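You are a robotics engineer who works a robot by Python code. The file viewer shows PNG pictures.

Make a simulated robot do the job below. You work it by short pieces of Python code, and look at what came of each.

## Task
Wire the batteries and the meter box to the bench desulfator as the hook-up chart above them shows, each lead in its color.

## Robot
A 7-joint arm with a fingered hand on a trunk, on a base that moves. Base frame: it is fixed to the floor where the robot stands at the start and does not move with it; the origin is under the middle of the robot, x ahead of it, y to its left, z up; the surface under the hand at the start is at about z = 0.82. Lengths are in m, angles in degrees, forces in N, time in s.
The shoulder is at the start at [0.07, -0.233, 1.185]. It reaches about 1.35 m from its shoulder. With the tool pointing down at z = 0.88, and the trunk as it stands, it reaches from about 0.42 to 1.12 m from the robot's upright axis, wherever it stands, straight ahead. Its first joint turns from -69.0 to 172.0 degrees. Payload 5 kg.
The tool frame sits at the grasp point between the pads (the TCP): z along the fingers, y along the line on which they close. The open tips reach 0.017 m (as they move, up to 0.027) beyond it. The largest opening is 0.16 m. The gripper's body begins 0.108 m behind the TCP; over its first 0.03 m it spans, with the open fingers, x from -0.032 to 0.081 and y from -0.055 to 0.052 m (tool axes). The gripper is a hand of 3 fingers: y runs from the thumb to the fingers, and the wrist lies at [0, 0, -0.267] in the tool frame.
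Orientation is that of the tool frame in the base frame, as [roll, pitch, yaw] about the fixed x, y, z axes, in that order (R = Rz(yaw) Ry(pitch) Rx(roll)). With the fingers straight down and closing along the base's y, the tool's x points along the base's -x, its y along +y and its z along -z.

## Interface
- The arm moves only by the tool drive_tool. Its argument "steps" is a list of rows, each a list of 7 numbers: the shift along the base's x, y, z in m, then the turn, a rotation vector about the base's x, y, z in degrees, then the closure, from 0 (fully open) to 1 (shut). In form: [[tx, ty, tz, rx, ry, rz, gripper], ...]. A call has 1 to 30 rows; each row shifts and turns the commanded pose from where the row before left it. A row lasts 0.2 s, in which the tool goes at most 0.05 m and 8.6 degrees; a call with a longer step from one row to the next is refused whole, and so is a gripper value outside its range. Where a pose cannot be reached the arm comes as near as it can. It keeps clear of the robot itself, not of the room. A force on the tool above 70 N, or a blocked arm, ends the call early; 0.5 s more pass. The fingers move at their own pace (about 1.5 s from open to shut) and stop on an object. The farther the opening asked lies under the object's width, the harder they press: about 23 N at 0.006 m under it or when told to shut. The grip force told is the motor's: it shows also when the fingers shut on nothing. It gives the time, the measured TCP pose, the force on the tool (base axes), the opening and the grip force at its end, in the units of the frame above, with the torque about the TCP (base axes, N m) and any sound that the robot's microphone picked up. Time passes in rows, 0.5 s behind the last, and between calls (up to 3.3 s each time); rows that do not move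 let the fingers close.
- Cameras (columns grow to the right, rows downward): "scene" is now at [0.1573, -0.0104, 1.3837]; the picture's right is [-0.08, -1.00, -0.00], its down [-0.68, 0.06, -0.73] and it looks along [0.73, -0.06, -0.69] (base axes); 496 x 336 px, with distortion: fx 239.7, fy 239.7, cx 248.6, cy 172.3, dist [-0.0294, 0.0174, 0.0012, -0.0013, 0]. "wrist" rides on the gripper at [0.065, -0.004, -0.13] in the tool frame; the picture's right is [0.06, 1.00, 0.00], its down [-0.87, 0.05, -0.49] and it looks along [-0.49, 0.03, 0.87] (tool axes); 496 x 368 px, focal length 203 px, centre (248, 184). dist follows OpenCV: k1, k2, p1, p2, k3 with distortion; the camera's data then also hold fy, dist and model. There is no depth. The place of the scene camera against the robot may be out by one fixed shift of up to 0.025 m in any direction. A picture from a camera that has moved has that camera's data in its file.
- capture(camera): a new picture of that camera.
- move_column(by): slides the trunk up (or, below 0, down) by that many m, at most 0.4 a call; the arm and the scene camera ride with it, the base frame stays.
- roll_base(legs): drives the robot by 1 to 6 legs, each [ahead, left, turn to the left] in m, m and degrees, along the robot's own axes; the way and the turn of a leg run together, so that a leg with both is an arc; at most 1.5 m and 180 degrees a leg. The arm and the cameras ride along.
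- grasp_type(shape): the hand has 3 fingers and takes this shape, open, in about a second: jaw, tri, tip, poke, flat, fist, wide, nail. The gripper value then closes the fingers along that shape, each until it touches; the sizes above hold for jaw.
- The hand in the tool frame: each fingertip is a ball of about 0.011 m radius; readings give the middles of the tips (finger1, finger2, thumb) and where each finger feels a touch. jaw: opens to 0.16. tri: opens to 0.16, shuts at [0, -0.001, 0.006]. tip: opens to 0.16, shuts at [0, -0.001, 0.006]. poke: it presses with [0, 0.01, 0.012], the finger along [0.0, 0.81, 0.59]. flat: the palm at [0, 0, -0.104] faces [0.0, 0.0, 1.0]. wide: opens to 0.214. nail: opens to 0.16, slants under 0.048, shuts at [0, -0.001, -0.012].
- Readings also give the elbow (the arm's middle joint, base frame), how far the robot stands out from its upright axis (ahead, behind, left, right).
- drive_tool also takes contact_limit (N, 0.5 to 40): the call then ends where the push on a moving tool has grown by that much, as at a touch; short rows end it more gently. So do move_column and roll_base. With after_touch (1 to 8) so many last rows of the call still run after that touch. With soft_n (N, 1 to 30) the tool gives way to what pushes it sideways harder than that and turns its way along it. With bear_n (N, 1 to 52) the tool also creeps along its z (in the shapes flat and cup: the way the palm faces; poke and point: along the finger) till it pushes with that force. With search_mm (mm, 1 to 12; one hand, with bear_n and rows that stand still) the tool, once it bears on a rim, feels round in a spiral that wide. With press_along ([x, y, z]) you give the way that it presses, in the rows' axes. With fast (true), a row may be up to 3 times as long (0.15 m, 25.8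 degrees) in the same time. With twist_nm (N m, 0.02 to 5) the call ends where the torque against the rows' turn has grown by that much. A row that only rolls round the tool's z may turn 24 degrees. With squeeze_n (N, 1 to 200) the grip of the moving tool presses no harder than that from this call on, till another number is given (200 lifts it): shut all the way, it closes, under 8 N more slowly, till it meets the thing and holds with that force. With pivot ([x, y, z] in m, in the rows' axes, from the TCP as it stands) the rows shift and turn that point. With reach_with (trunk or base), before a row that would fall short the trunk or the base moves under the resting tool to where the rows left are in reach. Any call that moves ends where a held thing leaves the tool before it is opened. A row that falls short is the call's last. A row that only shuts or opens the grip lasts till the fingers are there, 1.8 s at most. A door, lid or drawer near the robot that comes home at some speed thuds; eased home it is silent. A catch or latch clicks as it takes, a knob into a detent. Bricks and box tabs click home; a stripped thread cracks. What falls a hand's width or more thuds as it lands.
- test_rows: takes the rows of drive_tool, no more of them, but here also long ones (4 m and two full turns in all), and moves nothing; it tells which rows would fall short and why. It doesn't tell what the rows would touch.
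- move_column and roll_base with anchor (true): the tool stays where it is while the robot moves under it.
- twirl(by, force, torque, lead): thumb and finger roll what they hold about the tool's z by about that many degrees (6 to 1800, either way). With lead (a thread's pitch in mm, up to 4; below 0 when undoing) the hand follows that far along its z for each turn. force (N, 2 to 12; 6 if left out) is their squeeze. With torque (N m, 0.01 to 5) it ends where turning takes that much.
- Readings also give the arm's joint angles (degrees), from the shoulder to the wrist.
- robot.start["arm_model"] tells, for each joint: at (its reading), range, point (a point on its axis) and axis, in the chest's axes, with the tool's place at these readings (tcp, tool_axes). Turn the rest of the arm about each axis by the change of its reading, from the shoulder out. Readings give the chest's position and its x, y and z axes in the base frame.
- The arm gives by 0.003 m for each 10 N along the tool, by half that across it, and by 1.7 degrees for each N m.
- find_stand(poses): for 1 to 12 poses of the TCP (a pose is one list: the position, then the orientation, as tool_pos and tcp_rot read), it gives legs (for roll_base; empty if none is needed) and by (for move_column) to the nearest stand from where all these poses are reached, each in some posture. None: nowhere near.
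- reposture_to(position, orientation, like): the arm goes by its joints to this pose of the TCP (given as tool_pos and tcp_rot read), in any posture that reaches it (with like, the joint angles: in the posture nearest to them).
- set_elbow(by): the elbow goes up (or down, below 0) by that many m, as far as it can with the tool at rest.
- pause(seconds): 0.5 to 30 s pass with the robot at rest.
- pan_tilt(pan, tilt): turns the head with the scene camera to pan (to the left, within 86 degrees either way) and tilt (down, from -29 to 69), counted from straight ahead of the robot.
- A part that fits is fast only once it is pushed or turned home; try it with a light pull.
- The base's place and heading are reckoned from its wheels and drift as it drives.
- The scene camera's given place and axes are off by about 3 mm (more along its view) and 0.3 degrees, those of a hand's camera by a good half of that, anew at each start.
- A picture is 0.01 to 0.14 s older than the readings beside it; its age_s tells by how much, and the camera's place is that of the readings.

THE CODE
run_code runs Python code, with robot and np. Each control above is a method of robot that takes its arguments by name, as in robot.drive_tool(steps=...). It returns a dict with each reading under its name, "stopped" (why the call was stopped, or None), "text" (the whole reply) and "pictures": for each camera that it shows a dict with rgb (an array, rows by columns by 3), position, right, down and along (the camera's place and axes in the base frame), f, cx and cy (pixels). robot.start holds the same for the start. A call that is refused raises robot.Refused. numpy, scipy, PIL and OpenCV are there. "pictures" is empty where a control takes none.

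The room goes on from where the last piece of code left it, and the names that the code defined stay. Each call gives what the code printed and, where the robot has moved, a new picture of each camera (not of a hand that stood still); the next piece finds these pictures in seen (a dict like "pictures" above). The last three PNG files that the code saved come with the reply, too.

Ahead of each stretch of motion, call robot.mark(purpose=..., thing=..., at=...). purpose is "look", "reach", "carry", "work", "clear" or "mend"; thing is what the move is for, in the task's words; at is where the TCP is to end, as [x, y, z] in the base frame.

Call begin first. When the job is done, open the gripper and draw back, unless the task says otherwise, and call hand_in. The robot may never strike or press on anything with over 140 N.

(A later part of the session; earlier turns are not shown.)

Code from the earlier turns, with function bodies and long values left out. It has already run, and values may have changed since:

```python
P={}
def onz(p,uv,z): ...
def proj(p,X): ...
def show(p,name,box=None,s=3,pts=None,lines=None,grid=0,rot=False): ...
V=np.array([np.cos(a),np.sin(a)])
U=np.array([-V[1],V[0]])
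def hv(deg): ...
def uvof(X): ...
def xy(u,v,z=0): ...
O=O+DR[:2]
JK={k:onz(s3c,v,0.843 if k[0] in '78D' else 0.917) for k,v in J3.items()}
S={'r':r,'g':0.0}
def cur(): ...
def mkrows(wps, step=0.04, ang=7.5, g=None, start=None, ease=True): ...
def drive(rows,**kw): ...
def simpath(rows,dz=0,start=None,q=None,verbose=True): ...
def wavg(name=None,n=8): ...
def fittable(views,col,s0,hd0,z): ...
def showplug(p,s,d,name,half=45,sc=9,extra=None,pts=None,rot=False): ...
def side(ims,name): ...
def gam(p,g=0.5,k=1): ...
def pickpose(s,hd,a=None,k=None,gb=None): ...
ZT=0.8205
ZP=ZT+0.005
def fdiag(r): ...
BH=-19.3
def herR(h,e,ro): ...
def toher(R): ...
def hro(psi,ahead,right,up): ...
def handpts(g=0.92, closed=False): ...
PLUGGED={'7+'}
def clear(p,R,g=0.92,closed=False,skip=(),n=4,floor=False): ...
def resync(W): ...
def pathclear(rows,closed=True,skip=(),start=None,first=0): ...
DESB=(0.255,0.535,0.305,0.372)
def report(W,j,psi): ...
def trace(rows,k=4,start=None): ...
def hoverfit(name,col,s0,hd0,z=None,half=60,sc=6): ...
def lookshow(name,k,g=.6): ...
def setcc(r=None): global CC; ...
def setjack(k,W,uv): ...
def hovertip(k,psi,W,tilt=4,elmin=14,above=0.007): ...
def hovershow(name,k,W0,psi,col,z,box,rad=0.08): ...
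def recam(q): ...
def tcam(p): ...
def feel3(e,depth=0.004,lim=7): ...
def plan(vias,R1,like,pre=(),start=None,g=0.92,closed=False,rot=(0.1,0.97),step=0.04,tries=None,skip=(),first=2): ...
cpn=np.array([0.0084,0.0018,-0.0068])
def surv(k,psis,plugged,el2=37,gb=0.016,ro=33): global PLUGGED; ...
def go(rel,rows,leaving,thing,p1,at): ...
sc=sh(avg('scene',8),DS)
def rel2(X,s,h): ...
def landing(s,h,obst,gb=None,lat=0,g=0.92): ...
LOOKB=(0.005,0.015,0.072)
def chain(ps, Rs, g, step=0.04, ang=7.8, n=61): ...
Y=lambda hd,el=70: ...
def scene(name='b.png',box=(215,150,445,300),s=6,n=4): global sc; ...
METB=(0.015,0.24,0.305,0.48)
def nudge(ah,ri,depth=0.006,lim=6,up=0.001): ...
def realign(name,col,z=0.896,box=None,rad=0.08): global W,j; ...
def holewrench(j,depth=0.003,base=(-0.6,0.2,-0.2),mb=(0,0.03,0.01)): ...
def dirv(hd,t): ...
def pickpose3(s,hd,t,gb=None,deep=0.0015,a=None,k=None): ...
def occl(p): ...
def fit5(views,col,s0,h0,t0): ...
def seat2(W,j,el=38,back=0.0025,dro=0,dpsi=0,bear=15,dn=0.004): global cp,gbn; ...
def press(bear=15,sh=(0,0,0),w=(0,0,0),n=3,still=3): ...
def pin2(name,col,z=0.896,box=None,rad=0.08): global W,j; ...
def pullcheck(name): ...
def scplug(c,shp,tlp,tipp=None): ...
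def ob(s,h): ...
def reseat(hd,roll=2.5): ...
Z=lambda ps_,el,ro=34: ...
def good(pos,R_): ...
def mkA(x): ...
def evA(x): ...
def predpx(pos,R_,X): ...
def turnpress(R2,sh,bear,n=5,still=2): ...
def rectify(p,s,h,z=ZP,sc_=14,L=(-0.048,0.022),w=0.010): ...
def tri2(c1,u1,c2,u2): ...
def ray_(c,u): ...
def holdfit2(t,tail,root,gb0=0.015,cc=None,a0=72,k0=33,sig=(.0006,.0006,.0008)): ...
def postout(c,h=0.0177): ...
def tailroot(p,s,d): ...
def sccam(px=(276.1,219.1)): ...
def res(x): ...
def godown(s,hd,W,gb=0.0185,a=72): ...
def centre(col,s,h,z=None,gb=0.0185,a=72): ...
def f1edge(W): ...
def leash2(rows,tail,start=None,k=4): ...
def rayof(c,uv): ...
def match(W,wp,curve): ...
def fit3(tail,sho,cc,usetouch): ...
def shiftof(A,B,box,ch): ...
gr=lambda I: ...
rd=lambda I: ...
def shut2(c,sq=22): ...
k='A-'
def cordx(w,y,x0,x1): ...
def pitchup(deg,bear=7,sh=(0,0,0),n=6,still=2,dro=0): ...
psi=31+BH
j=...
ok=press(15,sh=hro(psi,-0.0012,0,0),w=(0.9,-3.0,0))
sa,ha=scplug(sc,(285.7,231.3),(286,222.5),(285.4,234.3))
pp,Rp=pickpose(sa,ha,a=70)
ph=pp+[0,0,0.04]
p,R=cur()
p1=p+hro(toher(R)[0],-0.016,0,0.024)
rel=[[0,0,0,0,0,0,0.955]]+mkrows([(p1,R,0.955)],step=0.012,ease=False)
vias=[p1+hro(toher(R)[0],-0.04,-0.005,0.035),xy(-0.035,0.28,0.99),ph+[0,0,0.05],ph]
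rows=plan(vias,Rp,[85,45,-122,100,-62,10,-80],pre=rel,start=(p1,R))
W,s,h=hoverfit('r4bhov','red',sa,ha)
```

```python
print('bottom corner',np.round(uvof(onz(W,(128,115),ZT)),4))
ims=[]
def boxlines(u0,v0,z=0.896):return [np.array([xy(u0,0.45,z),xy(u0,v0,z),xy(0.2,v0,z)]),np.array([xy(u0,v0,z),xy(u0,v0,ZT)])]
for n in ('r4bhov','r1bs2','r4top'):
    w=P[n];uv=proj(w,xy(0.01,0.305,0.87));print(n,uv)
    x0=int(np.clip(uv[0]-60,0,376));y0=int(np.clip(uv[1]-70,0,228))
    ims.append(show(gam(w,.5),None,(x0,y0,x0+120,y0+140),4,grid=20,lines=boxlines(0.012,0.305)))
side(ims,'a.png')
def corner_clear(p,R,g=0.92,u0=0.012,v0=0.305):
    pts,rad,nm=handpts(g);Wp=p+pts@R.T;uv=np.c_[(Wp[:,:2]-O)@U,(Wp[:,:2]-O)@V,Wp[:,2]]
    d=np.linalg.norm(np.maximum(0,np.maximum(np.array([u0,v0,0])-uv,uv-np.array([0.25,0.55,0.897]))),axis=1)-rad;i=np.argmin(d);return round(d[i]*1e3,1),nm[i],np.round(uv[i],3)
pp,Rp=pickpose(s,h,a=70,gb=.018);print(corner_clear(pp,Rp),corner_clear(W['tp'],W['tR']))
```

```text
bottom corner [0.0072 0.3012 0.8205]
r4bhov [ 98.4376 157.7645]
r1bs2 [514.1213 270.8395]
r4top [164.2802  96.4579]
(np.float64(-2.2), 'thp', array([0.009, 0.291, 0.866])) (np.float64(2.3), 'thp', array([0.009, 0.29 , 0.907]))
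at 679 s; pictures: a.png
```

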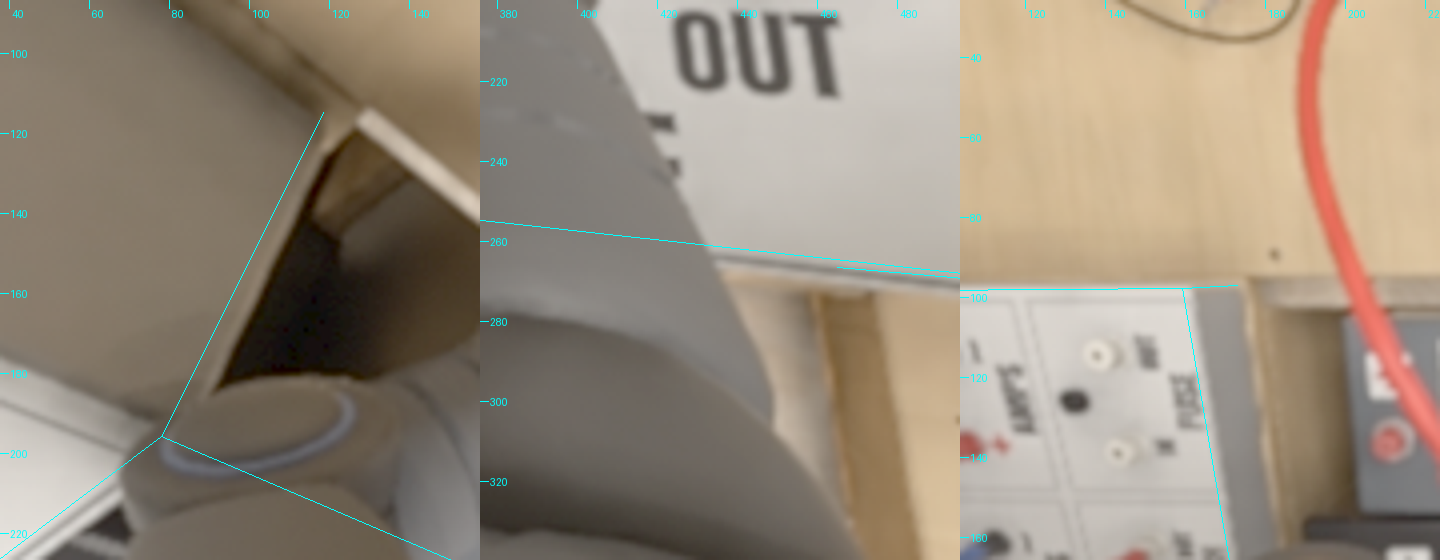

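```python
for dh in (0,6,9,12,15):
    pc=s-0.018*hv(h);s_=pc+0.018*hv(h+dh);pp,Rp=pickpose(s_,h+dh,a=70,gb=.018)
    pts,rad,nm=handpts(0.92);Wp=pp+pts@Rp.T;L=s+np.linspace(0,-0.04,20)[:,None]*hv(h);d=np.linalg.norm(Wp[:,None]-L[None],axis=2).min(1)-rad-0.0053
    print(dh,corner_clear(pp,Rp,v0=0.3025),{n:round(min(d[i] for i in range(len(nm)) if nm[i]==n)*1e3,1) for n in ('f1d','f1n','thd','thn','f2d')})
```

```text
0 (np.float64(-4.6), 'thp', array([0.009, 0.291, 0.866])) {'f1d': np.float64(4.7), 'f1n': np.float64(4.6), 'thd': np.float64(2.4), 'thn': np.float64(3.5), 'f2d': np.float64(3.2)}
6 (np.float64(0.1), 'thp', array([0.006, 0.288, 0.886])) {'f1d': np.float64(5.0), 'f1n': np.float64(4.9), 'thd': np.float64(2.8), 'thn': np.float64(3.4), 'f2d': np.float64(3.4)}
9 (np.float64(2.2), 'thp', array([0.008, 0.285, 0.886])) {'f1d': np.float64(5.1), 'f1n': np.float64(5.0), 'thd': np.float64(2.9), 'thn': np.float64(3.2), 'f2d': np.float64(3.7)}
12 (np.float64(4.0), 'thp', array([0.007, 0.283, 0.896])) {'f1d': np.float64(5.2), 'f1n': np.float64(5.1), 'thd': np.float64(2.9), 'thn': np.float64(3.0), 'f2d': np.float64(3.9)}
15 (np.float64(6.3), 'thp', array([0.009, 0.28 , 0.896])) {'f1d': np.float64(5.2), 'f1n': np.float64(5.1), 'thd': np.float64(2.9), 'thn': np.float64(2.7), 'f2d': np.float64(4.3)}
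at 679 s; pictures: none, as the robot has not moved
```

```python
DH=12
def turned(s,h,dh,gb=.018):return s-gb*hv(h)+gb*hv(h+dh)
pp,Rp=pickpose(turned(s,h,DH),h+DH,a=70,gb=.018)
robot.mark(purpose="reach", thing="red lead's second plug (for IN+)", at=list(map(float,pp)))
rows=mkrows([(pp+[0,0,0.028],Rp,0.92),(pp+[0,0,0.009],Rp,0.92)],step=0.01,ang=5,start=resync(W))+[[0,0,-0.003,0,0,0,0.92]]*5
r=drive(rows,contact_limit=3);fdiag(r)
W,s,h,c=centre('red',s,h,gb=.018,a=70)
pp,Rp=pickpose(turned(s,h,DH),h+DH,a=70,gb=.018);c=pp-W['tp'];print('corr along %.1f left %.1f z %.1f'%(c@hv(h)*1e3,c@hv(h+90)*1e3,c[2]*1e3),corner_clear(W['tp'],W['tR'],v0=.3025))
showplug(gam(W,.7),s,hv(h),'a.png',55,6)
```

```text
pos [0.8726, 0.177, 0.8237] rot [168.1, 15.9, -46.2] F [-0.7, -0.8, 0.2] M [-0.06, -0.02, 0.0] open 0.0116 gf 0.1 q [84.2, 38.2, -122.5, 92.0, -63.4, 11.3, -82.5] STOP: stopped in row 11: the force on the tool changed by as much as was asked; the commanded pose now lies on the row's line, as far along as the tool got
    fingertips: [[0.0145, 0.017, -0.0119], [-0.0149, 0.0169, -0.013], [0.0003, -0.018, -0.0132]]
    joints allow a turn about the tool's z of: [260.0, -90.0]
    stopped in row 11: the force on the tool changed by as much as was asked; the commanded pose now lies on the row's line, as far along as the tool got
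    f1 z 0.8343 
    f2 z 0.8434 
    th z 0.8325 
plug moved [0.3 0.1 0. ] -0.3 e 0.138 correction along 1.0 left -1.3 z -1.3
corr along 1.7 left 0.9 z -1.3 (np.float64(2.4), 'thp', array([0.008, 0.285, 0.898]))
at 682 s; pictures: scene, wrist, a.png
```

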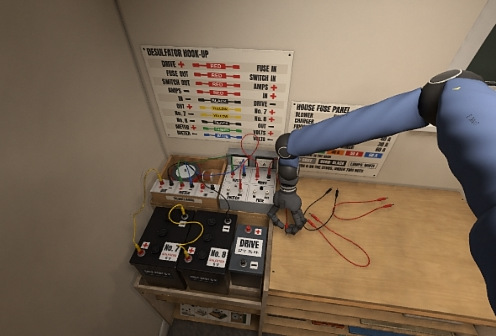

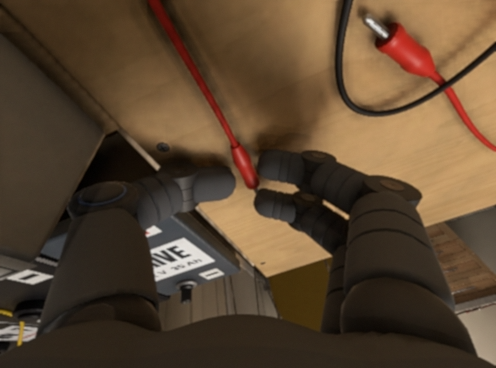

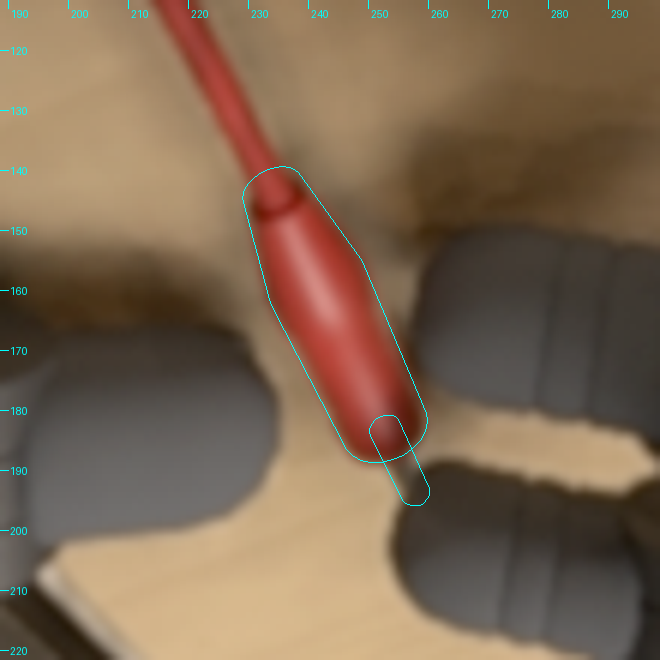

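```python
r=shut2(c)
W=wavg('r4bshut');print('f1edge',f1edge(W))
show(gam(W,.6),'a.png',(210,125,290,210),7,grid=5)
```

```text
pos [0.8702, 0.1763, 0.8228] rot [168.0, 15.8, -46.2] F [0.9, 0.4, 2.3] M [-0.04, -0.04, 0.0] open 0.0 gf 21.9 q [84.0, 38.2, -122.5, 92.2, -63.3, 11.1, -82.4] STOP: None
    mean force: [0.45, -0.05, 1.67]
    fingertips: [[0.0147, 0.0137, -0.0123], [-0.0151, 0.0067, -0.0145], [-0.0002, -0.0118, -0.0142]]
    touch: [[0.0117, 0.0065, -0.0042], [-0.0081, 0.0046, -0.0057], [0.0065, -0.0033, -0.0033]]
    joints allow a turn about the tool's z of: [260.0, -90.0]
    f1 z 0.8331 ('touch rel', array([ 0.0001,  0.0076, -0.0082]), 'z 0.8249')
    f2 z 0.8419 ('touch rel', array([ 0.0031, -0.0029, -0.0106]), 'z 0.8313')
    th z 0.8339 ('touch rel', array([-0.0049, -0.0102, -0.0104]), 'z 0.8235')
GAP 0.0255
f1edge 254.06631373271952
at 684 s; pictures: scene, wrist, a.png
```

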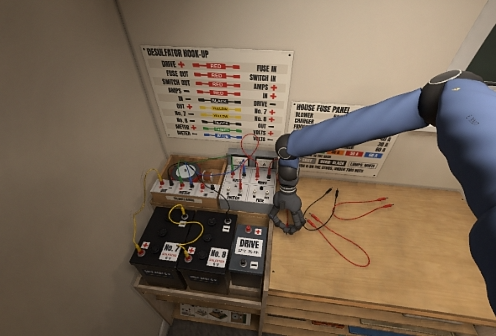

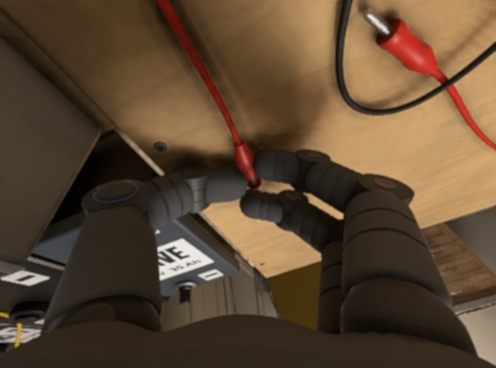

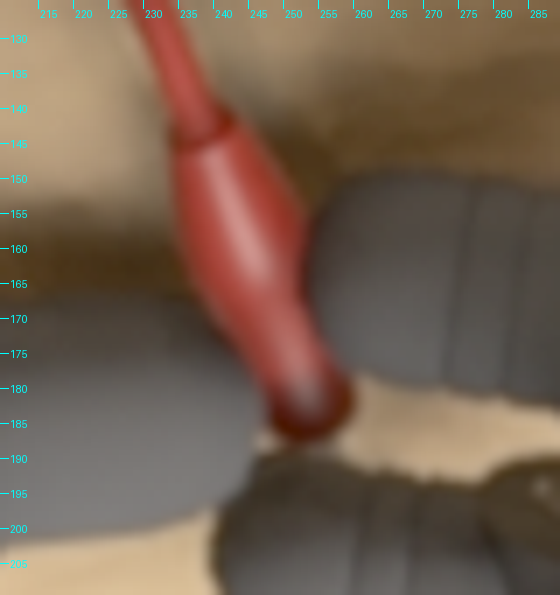

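```python
p,R=resync(W)
s1,h1,e1=fittable([W],'red',s,h+4,ZP);print(np.round(uvof(s1),3),h1-BH,e1)
mv=-0.018*np.r_[U,0]-0.006*np.r_[V,0]
robot.mark(purpose="mend", thing="grip on the red lead's second plug", at=list(map(float,p+mv)))
rows=[[*map(float,mv/3+[0,0,dz]),0,0,0,1.0] for dz in (0.002,0,-0.0012)]+[[0,0,0,0,0,0,0.96],[0,0,0.001,0,0,0,0.92]]
r=drive(rows)
W,s,h,c=centre('red',s1+mv,h1,gb=.018,a=70);print(np.round(uvof(s),3),h-BH)
pp,Rp=pickpose(s,h,a=70,gb=.018);print(corner_clear(pp,Rp,v0=.3025),np.round(toher(Rp)),np.round(toher(W['tR'])))
showplug(gam(W,.7),s,hv(h),'a.png',55,6)
```

```text
[-0.047  0.228  0.826] 175.37398446118416 0.22115360522679398
pos [0.8593, 0.1597, 0.8229] rot [168.2, 15.8, -46.2] F [-1.7, -1.5, 5.3] M [0.01, -0.12, -0.01] open 0.0165 gf 1.2 q [84.1, 40.2, -122.9, 93.6, -63.1, 10.3, -83.1] STOP: None
    fingertips: [[0.0155, 0.022, -0.0103], [-0.0154, 0.0151, -0.0128], [0.0003, -0.0186, -0.0148]]
    touch: [-, -, [0.0076, -0.0202, -0.0032]]
    joints allow a turn about the tool's z of: [260.0, -90.0]
plug moved [-0.7 -0.7  0. ] 5.1 e 0.127 correction along -1.2 left -2.1 z -0.0
[-0.066  0.221  0.826] 180.48221485857712
(np.float64(11.7), 'thp', array([-0.009,  0.284,  0.866])) [ 161.   70. -144.] [ 171.   70. -144.]
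at 686 s; pictures: scene, wrist, a.png
```

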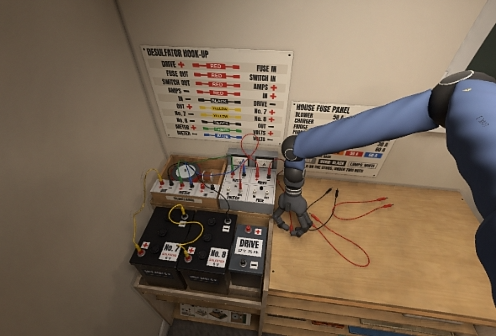

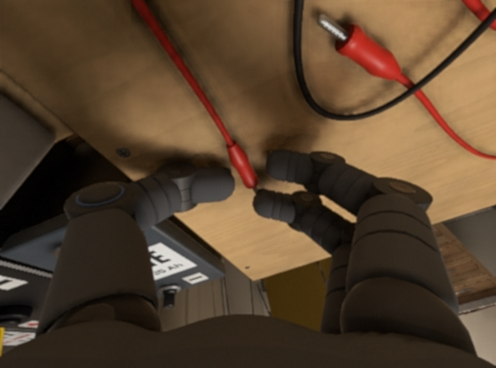

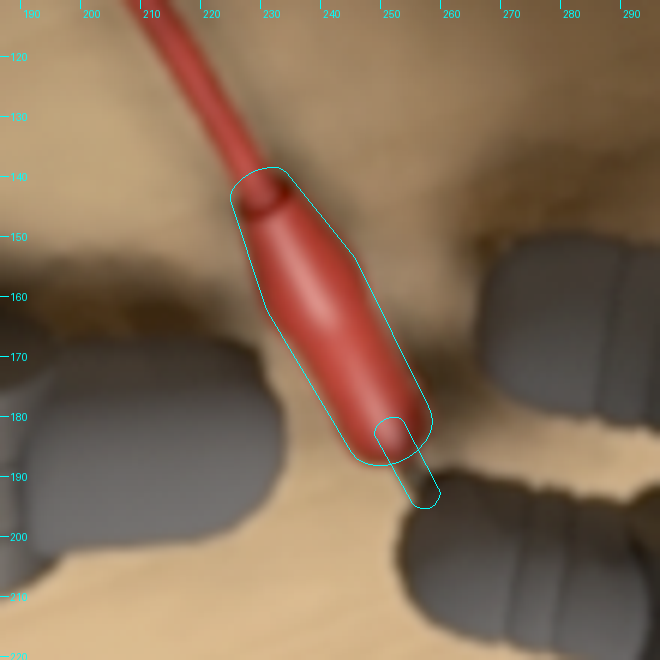

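```python
robot.mark(purpose="reach", thing="red lead's second plug (for IN+)", at=list(map(float,pp)))
rows=[[0,0,0.003,0,0,0,0.92]]+mkrows([(pp+[0,0,0.004],Rp,0.92)],step=0.01,ang=6,start=(W['tp']+[0,0,.003],W['tR']),ease=False)
drive(rows)
r=drive([[0,0,-0.002,0,0,0,0.92]]*4,contact_limit=3);fdiag(r)
W,s,h,c=centre('red',s,h,gb=.018,a=70)
if np.hypot(*c[:2])<0.004 and abs(h-toher(W['tR'])[0])<5:
    r=shut2(c);W=wavg('r4bshut2');print('f1edge',f1edge(W))
show(gam(W,.6),'a.png',(210,125,290,210),7,grid=5)
```

```text
pos [0.8608, 0.1621, 0.8256] rot [167.4, 16.0, -56.4] F [0.3, -0.1, 0.2] M [0.01, -0.01, -0.01] open 0.0119 gf 0.1 q [83.0, 42.2, -120.4, 93.6, -62.7, 11.2, -74.9] STOP: None
    fingertips: [[0.0141, 0.0171, -0.0109], [-0.0154, 0.0151, -0.0128], [0.0, -0.0184, -0.0129]]
    joints allow a turn about the tool's z of: [250.0, -100.0]
pos [0.8613, 0.1626, 0.8234] rot [167.5, 16.0, -56.3] F [-0.6, -0.8, 2.2] M [0.01, -0.04, -0.01] open 0.0123 gf 0.0 q [82.8, 42.1, -120.3, 93.4, -62.5, 11.1, -75.0] STOP: stopped in row 4: the force on the tool changed by as much as was asked; the commanded pose now lies on the row's line, as far along as the tool got
    fingertips: [[0.0141, 0.0171, -0.0109], [-0.0154, 0.0151, -0.0128], [0.0, -0.0184, -0.0129]]
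    touch: [-, -, [0.0066, -0.0204, -0.0021]]
    joints allow a turn about the tool's z of: [250.0, -100.0]
    stopped in row 4: the force on the tool changed by as much as was asked; the commanded pose now lies on the row's line, as far along as the tool got
    f1 z 0.8333 
    f2 z 0.8428 
    th z 0.8317 ('touch rel', array([ 0.0015, -0.003 , -0.0124]), 'z 0.8193')
plug moved [ 0.1 -2.   0. ] 0.5 e 0.156 correction along -0.9 left 2.8 z -0.5
pos [0.8628, 0.1596, 0.8225] rot [167.4, 15.9, -56.3] F [1.6, 0.8, 3.5] M [-0.11, -0.02, 0.01] open 0.0006 gf 22.1 q [82.7, 42.1, -120.5, 93.1, -62.6, 11.1, -75.4] STOP: None
    mean force: [0.7, 0.79, 2.98]
    fingertips: [[0.015, 0.0136, -0.0118], [-0.0157, 0.0031, -0.016], [-0.0004, -0.012, -0.0142]]
    touch: [[0.0137, 0.0061, -0.0042], -, [0.005, -0.0029, -0.0049]]
    joints allow a turn about the tool's z of: [250.0, -100.0]
    f1 z 0.8323 ('touch rel', array([ 0.0026,  0.0062, -0.0084]), 'z 0.8240')
    f2 z 0.8425 
    th z 0.8334 ('touch rel', array([-0.0073, -0.0088, -0.0083]), 'z 0.8251')
GAP 0.0256
f1edge 254.3308245538103
at 690 s; pictures: scene, wrist, a.png
```

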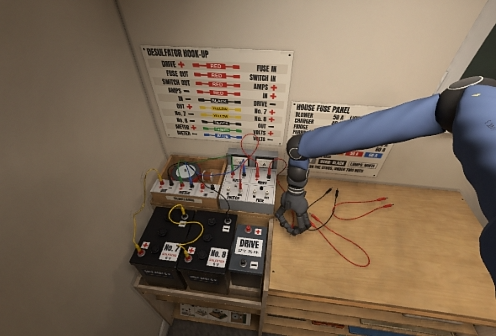

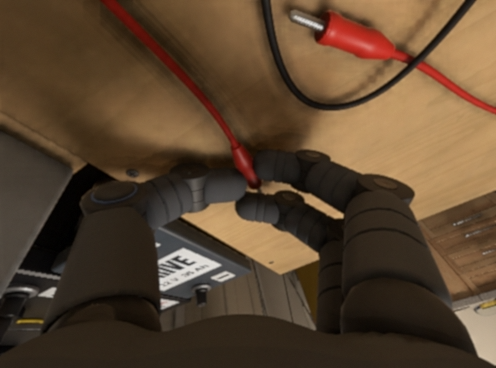

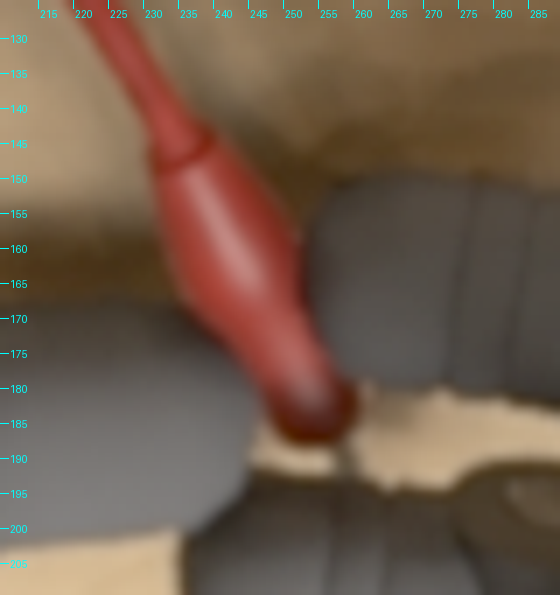

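```python
rows=[[0,0,0,0,0,0,0.94],[0,0,0,0,0,0,0.94],[0,0,-0.0005,0,0,0,0.96],[0,0,-0.0007,0,0,0,1.0],[0,0,0,0,0,0,1.0],[0,0,0,0,0,0,1.0]]
r=drive(rows,squeeze_n=22);fdiag(r);ft=np.array(r['fingertips']);print('GAP %.4f'%(ft[0,1]-ft[2,1]))
W=wavg('r4bshut3');print('f1edge',f1edge(W))
show(gam(W,.6),'a.png',(210,125,290,210),7,grid=5)
```

```text
pos [0.8606, 0.1596, 0.8211] rot [167.4, 15.9, -56.3] F [-0.6, 0.9, 4.5] M [-0.11, -0.05, -0.02] open 0.0002 gf 22.1 q [82.6, 42.2, -120.4, 93.2, -62.5, 10.9, -75.3] STOP: None
    mean force: [0.11, 0.39, 3.83]
    fingertips: [[0.015, 0.0138, -0.0139], [-0.0146, 0.0029, -0.0149], [-0.0003, -0.0082, -0.0151]]
    touch: [[0.0139, 0.0071, -0.007], -, [0.0029, -0.0022, -0.0102]]
    joints allow a turn about the tool's z of: [250.0, -100.0]
    f1 z 0.8329 ('touch rel', array([ 0.0024,  0.0055, -0.0076]), 'z 0.8254')
    f2 z 0.8397 
    th z 0.8336 ('touch rel', array([-0.0046, -0.0056, -0.0042]), 'z 0.8294')
GAP 0.0220
f1edge 254.8429227247972
at 693 s; pictures: scene, wrist, a.png
```

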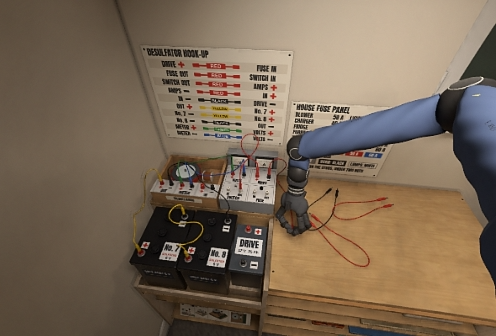

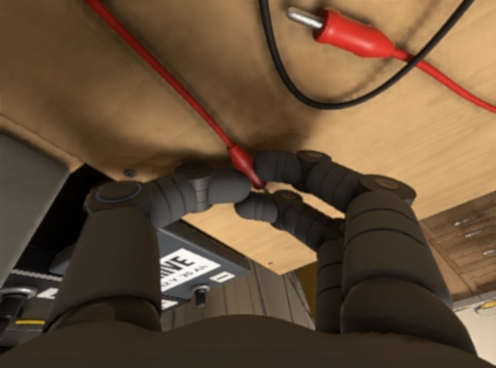

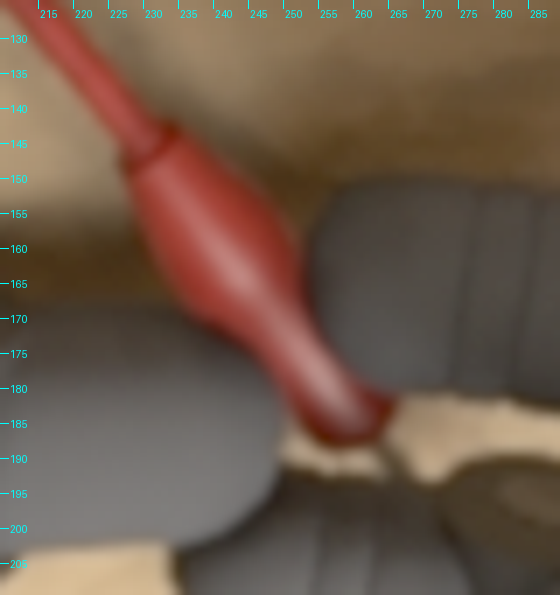

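```python
k='IN+';psi=31+BH
Rl=herR(psi,21,34);pj=JK[k]+[0,0,0.032]-Rl@cpn;pl=pj+hro(psi,*LOOKB)
p,R=cur();p1=p+[0,0,0.02]
lift=[[0,0,0.004,0,0,0,1.0],[0,0,0.008,0,0,0,1.0],[0,0,0.008,0,0,0,1.0]]
ps=[p1,xy(-0.07,0.25,0.97),xy(-0.02,0.31,1.17),xy(0.11,0.38,1.27),xy(0.26,0.42,1.23),xy(0.335,0.41,1.11),pl]
Rs=[R,Z(2,104,36),Z(8,86,35),Z(14,66),Z(22,46),Z(28,29),Rl]
rows=chain(ps,Rs,1.0,step=0.04)
q2,w=simpath(lift+rows,verbose=False);print(len(rows),np.round(q2),w,pathclear(lift+rows,True,(),None,5));t_=robot.test_rows(steps=(lift+rows)[:30])['text'];print(t_);trace(rows,3,(p1,R))
if 'every row is in reach' in t_:
    robot.mark(purpose="carry", thing="red lead's second plug to IN+", at=list(map(float,pl)))
    n1=len(rows)-4;r=drive(lift+rows[:n1]);rest=rows[n1:]
    scene('b.png',(160,90,310,240),6,6)
```

```text
25 [  85.   24. -133.  105.   24.  -66. -135.] (np.float64(8.291070222042188e-16), np.float64(14.310703223077098)) (27, ('MET-plug', (0.0586, 'f2d')))
every row is in reach
fingertips at the last pose, as now bent (base frame): [[1.111, 0.454, 1.017], [1.097, 0.478, 1.0], [1.103, 0.48, 1.018]]
   2 [-0.07  0.24  0.94] head 182 el 74 roll -144
   5 [-0.06  0.27  1.05] head 183 el 82 roll -145
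   8 [-0.02  0.31  1.16] head 8 el 87 roll 36
   11 [0.05 0.35 1.24] head 11 el 75 roll 34
   14 [0.15 0.4  1.27] head 16 el 61 roll 34
   17 [0.26 0.42 1.23] head 22 el 46 roll 34
   20 [0.33 0.41 1.14] head 27 el 32 roll 34
   23 [0.32 0.38 1.03] head 31 el 22 roll 34
   24 [0.32 0.37 1.01] head 31 el 21 roll 34
pos [1.1631, 0.4685, 1.1356] rot [-137.9, -44.4, -44.2] F [0.2, -0.2, -0.5] M [-0.04, -0.02, -0.03] open 0.0002 gf 9.8 q [101.5, 22.2, -122.7, 106.7, -37.4, -52.6, -82.5] STOP: None
    fingertips: [[0.0155, 0.013, -0.0107], [-0.0151, 0.0027, -0.0126], [0.0006, -0.0096, -0.0134]]
    touch: [[0.0104, 0.0061, -0.008], -, [0.002, -0.0024, -0.0091]]
    joints allow a turn about the tool's z of: [360.0, -110.0]
noise 0.6626507827300905
at 699 s; pictures: scene, wrist, b.png
```

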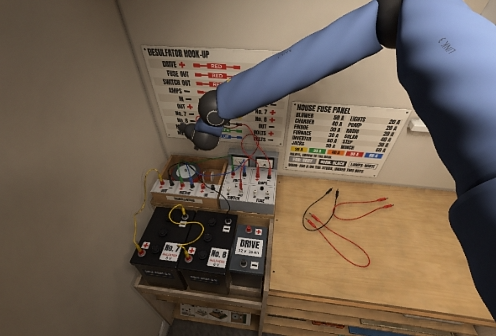

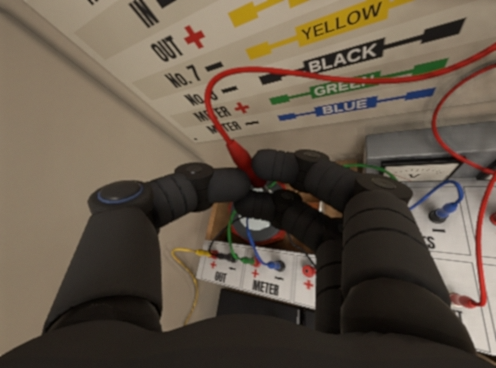

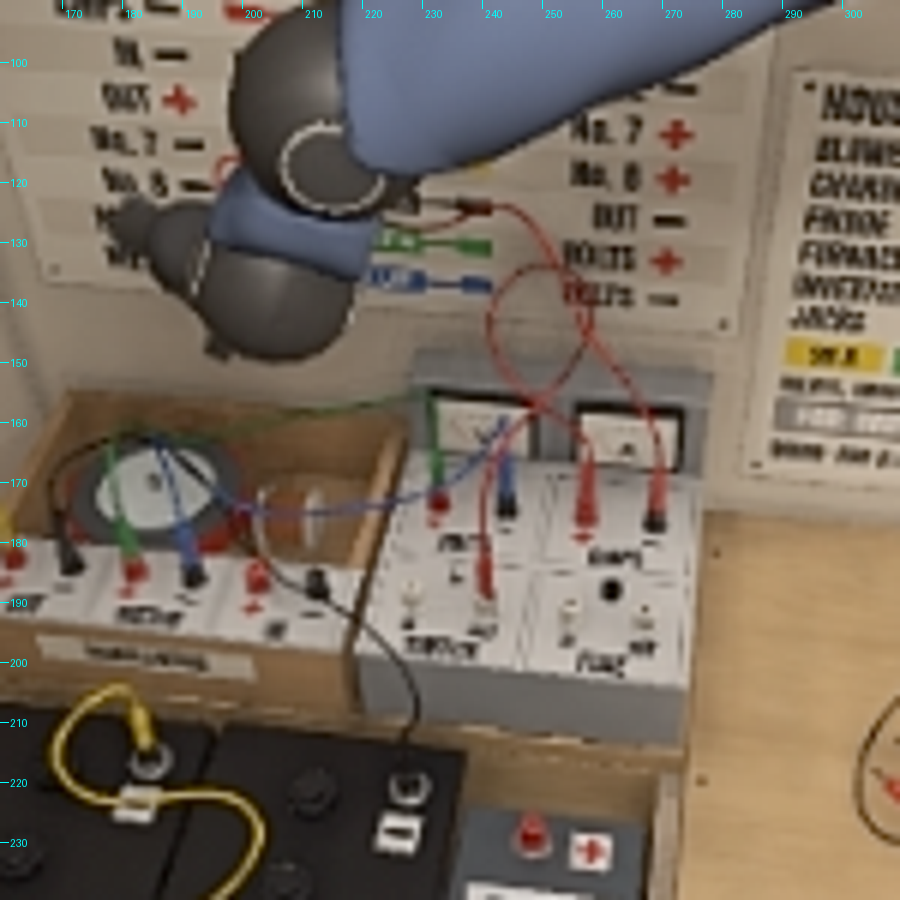

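```python
r=drive(rest)
W=lookshow('r4blook',k);print('f1edge',f1edge(W))
show(gam(W,.55),'b.png',(215,190,365,330),6,grid=10)
```

```text
pos [1.1177, 0.4761, 1.0082] rot [-124.5, -50.2, -50.1] F [0.1, -0.6, 0.2] M [-0.02, 0.01, 0.03] open 0.0002 gf 10.0 q [90.7, 19.9, -139.2, 105.5, 19.6, -67.0, -123.4] STOP: None
    fingertips: [[0.0149, 0.013, -0.0117], [-0.0153, 0.0021, -0.0137], [0.0002, -0.0078, -0.0142]]
    touch: [[0.0106, 0.0061, -0.0083], -, [0.0011, -0.0025, -0.0113]]
    joints allow a turn about the tool's z of: [360.0, -70.0]
jack predicted [283.2321 236.5638]
f1edge 250.06738407378853
at 701 s; pictures: scene, wrist, a.png, b.png
```

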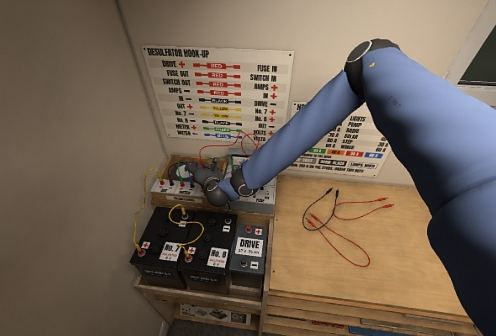

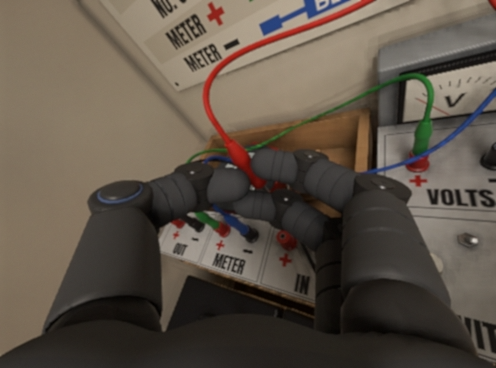

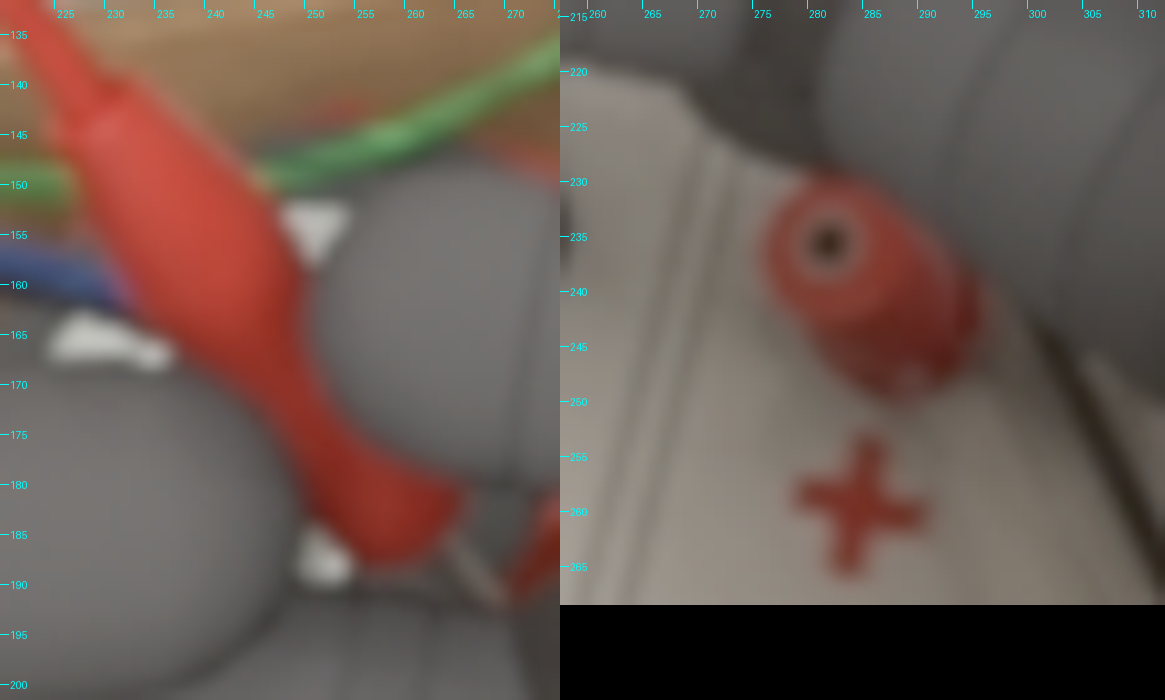

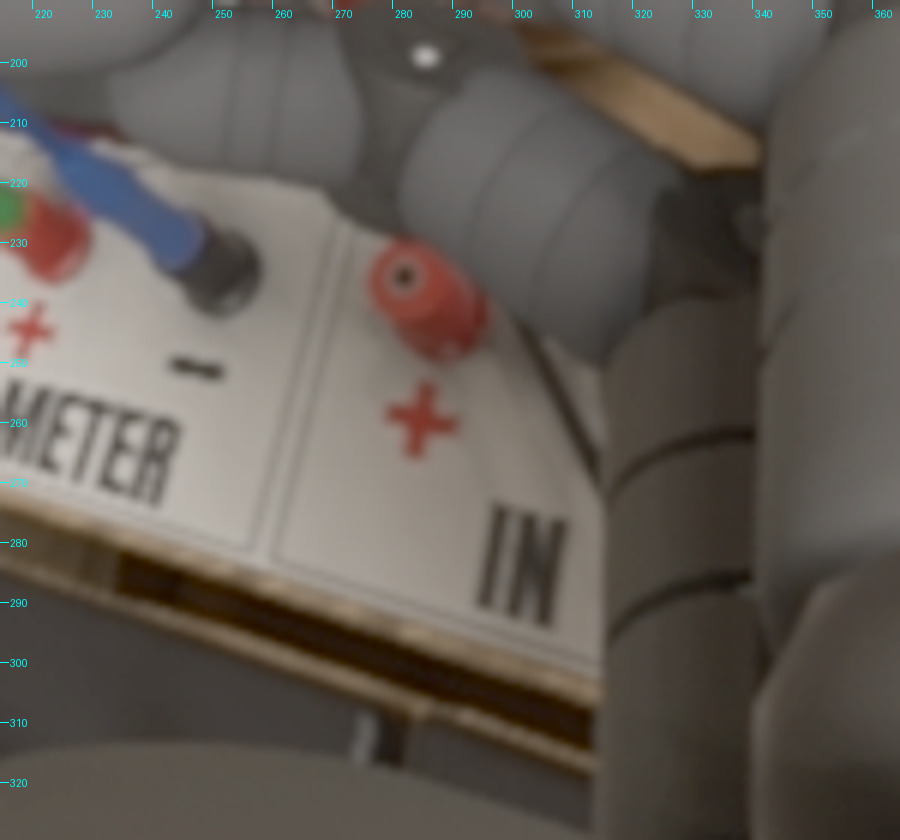

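```python
print(setcc());HS,HD=holdfit2(tcam(W),np.array([228.6,142.6]),np.array([262.0,186.7]),gb0=.016)
setjack(k,W,(281.9,235.6));W0=W
rows,ph,Ri=hovertip(k,psi,W,tilt=3,elmin=19,above=0.011)
q2,w=simpath(rows,verbose=False);print(np.round(q2),w)
if w[0]<1e-3:
    robot.mark(purpose="carry", thing="red lead's second plug to IN+", at=list(map(float,ph)))
    r=drive(rows,contact_limit=5)
    W,j,e=hovershow('r4bhovI',k,W0,psi,'red',0.896,DESB,0.08)
```

```text
[ 0.0069  0.0013 -0.0081]
hold [ 0.008   0.0026 -0.0073 75.7841 34.2248  0.0141] res [ 1.9  2.2  1.1 -0.5 -0.4  0.3 -0.7  0.5] tip [-0.0161  0.0191  0.0001]
IN+ moved mm [1.3 1.3 0. ]
el 19 [('boxes', (-0.001, 'f2p')), ('IN-', (0.0053, 'f1m')), ('MET-plug', (0.0105, 'thm')), ('MET-', (0.0216, 'f2n'))]
[  75.   22. -130.   98.   40.  -63. -151.] (np.float64(4.933362425039792e-16), np.float64(12.45192563775035))
pos [1.1124, 0.4922, 0.9482] rot [-121.1, -51.3, -52.8] F [-0.2, 0.8, 0.3] M [0.0, -0.02, -0.01] open 0.0002 gf 9.5 q [80.5, 18.7, -137.8, 98.7, 39.1, -66.0, -142.8] STOP: None
    fingertips: [[0.0156, 0.0116, -0.0108], [-0.0153, 0.0021, -0.0137], [0.0001, -0.0091, -0.0144]]
    touch: [[0.0111, 0.0062, -0.008], -, [0.0007, -0.0021, -0.0099]]
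    joints allow a turn about the tool's z of: [360.0, -50.0]
align mm [-0.62 -0.4  -0.  ] ncc 0.97 n 5319
tip->jack ahead -0.1 right 0.6 down 11.9 mm pin lean ahead -4.6 right -0.2 deg
at 705 s; pictures: scene, wrist, a.png
```

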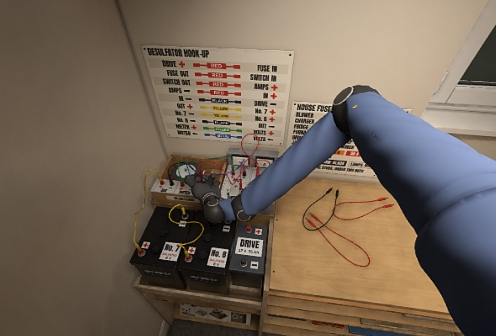

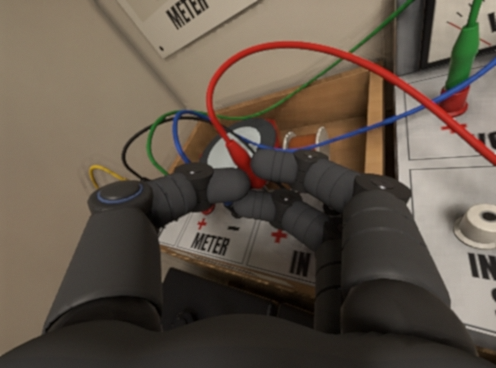

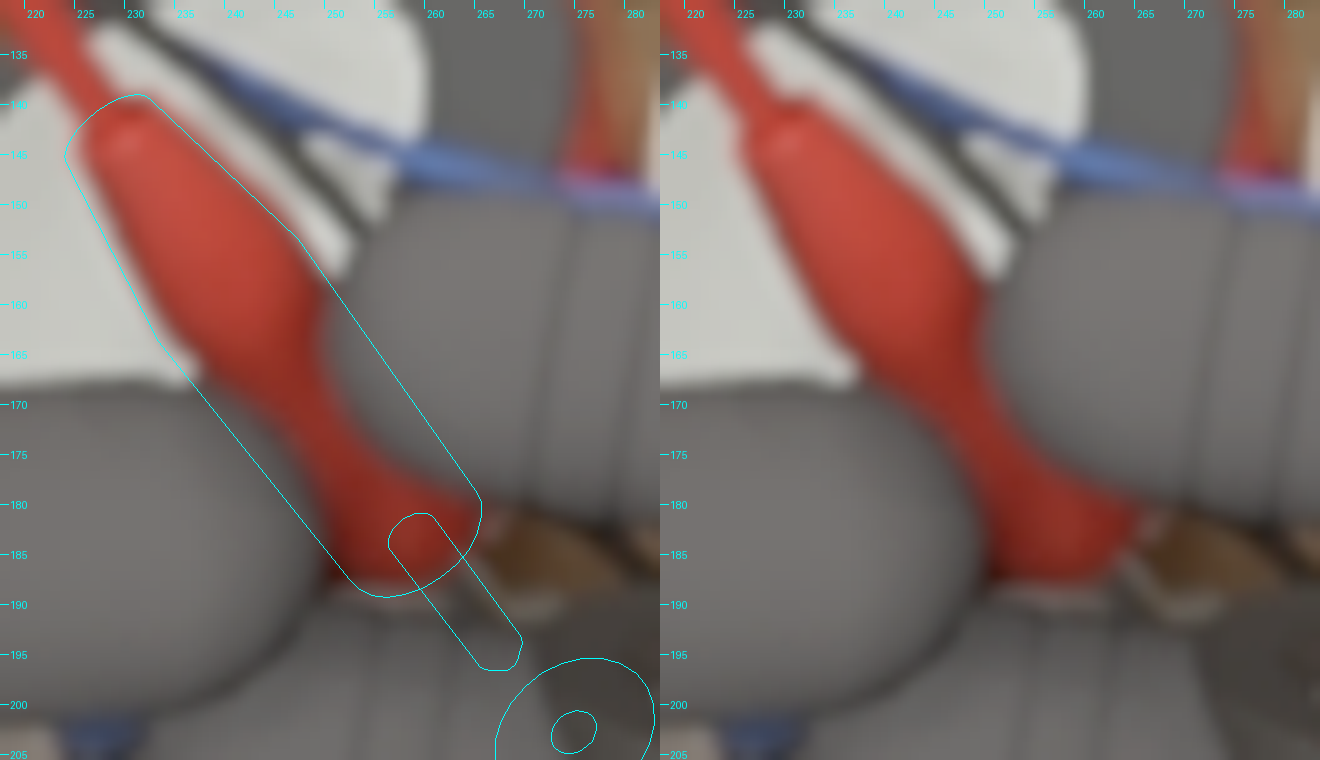

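```python
import inspect
realign('r4bh2','red',box=DESB)
print(cur()[0],toher(cur()[1]))
```

```text
align mm [-0.62 -0.4  -0.  ] ncc 0.97 n 5319
tip->jack ahead -0.1 right 0.6 down 11.9 mm pin lean ahead -4.6 right -0.2 deg
(np.float64(10.2), 'f2m')
[1.1124 0.4922 0.9482] [11.9896 18.8419 34.4501]
at 705 s; pictures: a.png
```

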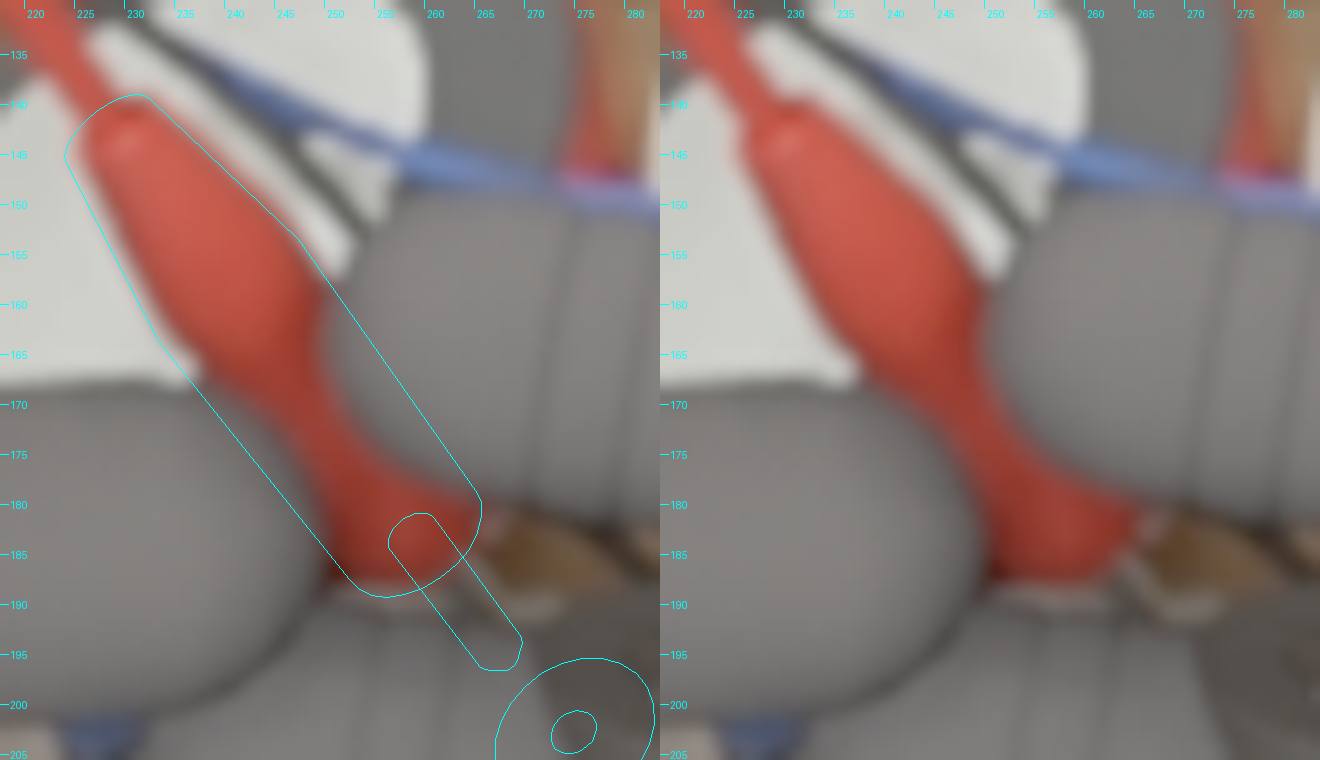

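```python
e=report(W,j,psi)
robot.mark(purpose="work", thing="red plug into IN+", at=list(map(float,cur()[0]+[0,0,-0.03])))
r=feel3(e+hro(psi,-0.0009,-0.0004,0),0.004,5)
realign('r4bf1','red',box=DESB);holewrench(j)
```

```text
tip->jack ahead -0.1 right 0.6 down 11.9 mm pin lean ahead -4.6 right -0.2 deg
pos [1.112, 0.4908, 0.9413] rot [-121.2, -51.4, -52.8] F [-1.4, -0.4, 0.5] M [0.0, 0.04, -0.02] open 0.0002 gf 14.6 q [80.1, 18.5, -138.0, 98.2, 39.3, -65.8, -142.6] STOP: stopped in row 5: the force on the tool changed by as much as was asked; the commanded pose now lies on the row's line, as far along as the tool got
    fingertips: [[0.0153, 0.0132, -0.0103], [-0.0153, 0.0021, -0.0137], [-0.0006, -0.0079, -0.0141]]
    touch: [[0.0107, 0.0062, -0.0084], -, [0.0008, -0.0026, -0.0091]]
    joints allow a turn about the tool's z of: [360.0, -50.0]
    stopped in row 5: the force on the tool changed by as much as was asked; the commanded pose now lies on the row's line, as far along as the tool got
align mm [ 0.03 -1.58 -0.15] ncc 0.95 n 5318
tip->jack ahead 0.1 right 0.4 down 4.8 mm pin lean ahead -4.6 right -0.1 deg
(np.float64(5.5), 'f2d')
F [-0.8 -0.6  0.7] M at hole [ 0.025 -0.018 -0.026]
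at 706 s; pictures: scene, wrist, a.png
```

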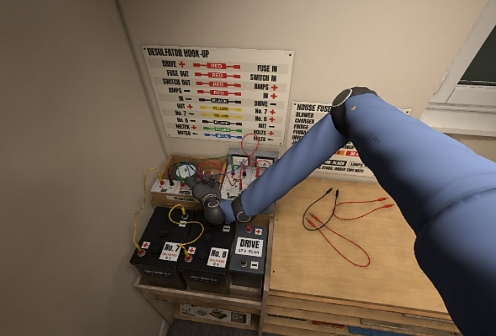

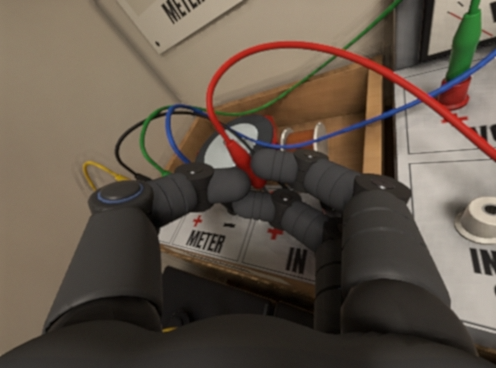

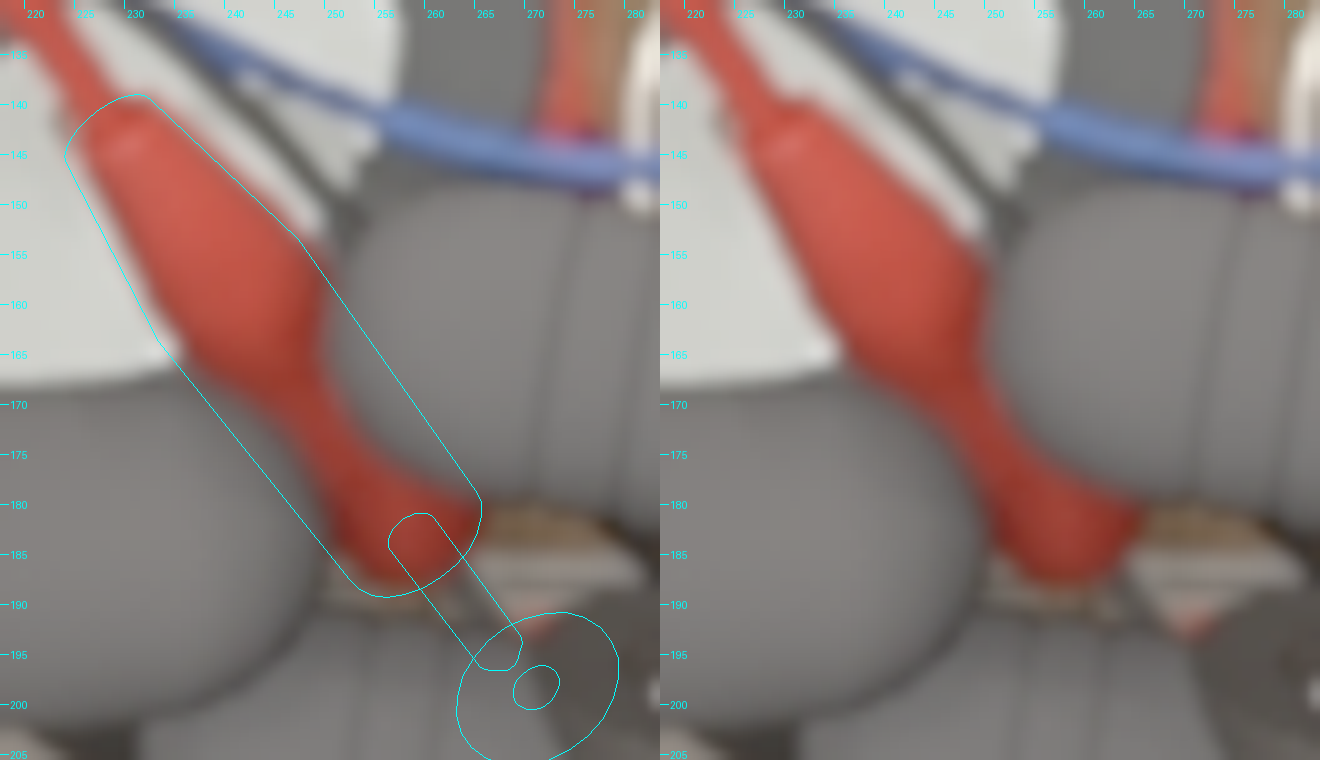

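```python
p,R=cur();print(clear(p,R,closed=True,skip=('IN+',)));print(clear(p-[0,0,.006],R,closed=True,skip=('IN+',)))
print(S['r']['text'][:1500])
scene('b.png',(140,140,280,280),7,6)
side([show(gam(P['r4bf1'],.6),None,(150,100,350,260),5,grid=20)],'a.png')
```

```text
[('boxes', (0.0096, 'f2p')), ('IN-', (0.0104, 'f2m')), ('MET-plug', (0.0154, 'thm')), ('MET-', (0.0276, 'f2n'))]
[('boxes', (0.0036, 'f2p')), ('IN-', (0.0088, 'f2m')), ('MET-plug', (0.013, 'thm')), ('MET-', (0.0245, 'f2n'))]
clock: 706.1
tool_pos: [1.112, 0.4908, 0.9413]
tcp_rot: [-121.2, -51.4, -52.8]
ft_force: [-1.4, -0.4, 0.5]
moment: [0.0, 0.04, -0.02]
opening: 0.0002
gripper_force: 14.6
shape: nail
fingertips: [[0.0153, 0.0132, -0.0103], [-0.0153, 0.0021, -0.0137], [-0.0006, -0.0079, -0.0141]]
touch: [[0.0107, 0.0062, -0.0084], -, [0.0008, -0.0026, -0.0091]]
joint angles: [80.1, 18.5, -138.0, 98.2, 39.3, -65.8, -142.6]
elbow: [0.8296, 0.0736, 1.3722]
joints allow a turn about the tool's z of: [360.0, -50.0]
trunk travel left (down, up): [-0.881, 0.059]
robot x, y, heading: [0.228, 0.4598, -0.1]
stands out: [0.891, 0.28, 0.28, 0.485]
chest position: [0.2396, 0.4578, 1.4923]
chest axes: [[1.0, 0.0013, -0.0049], [-0.0013, 1.0, 0.0027], [0.0049, -0.0027, 1.0]]
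head pan, tilt: [-12.0, 44.0]
stopped in row 5: the force on the tool changed by as much as was asked; the commanded pose now lies on the row's line, as far along as the tool got
noise 0.6637251611484202
at 706 s; pictures: b.png, a.png
```

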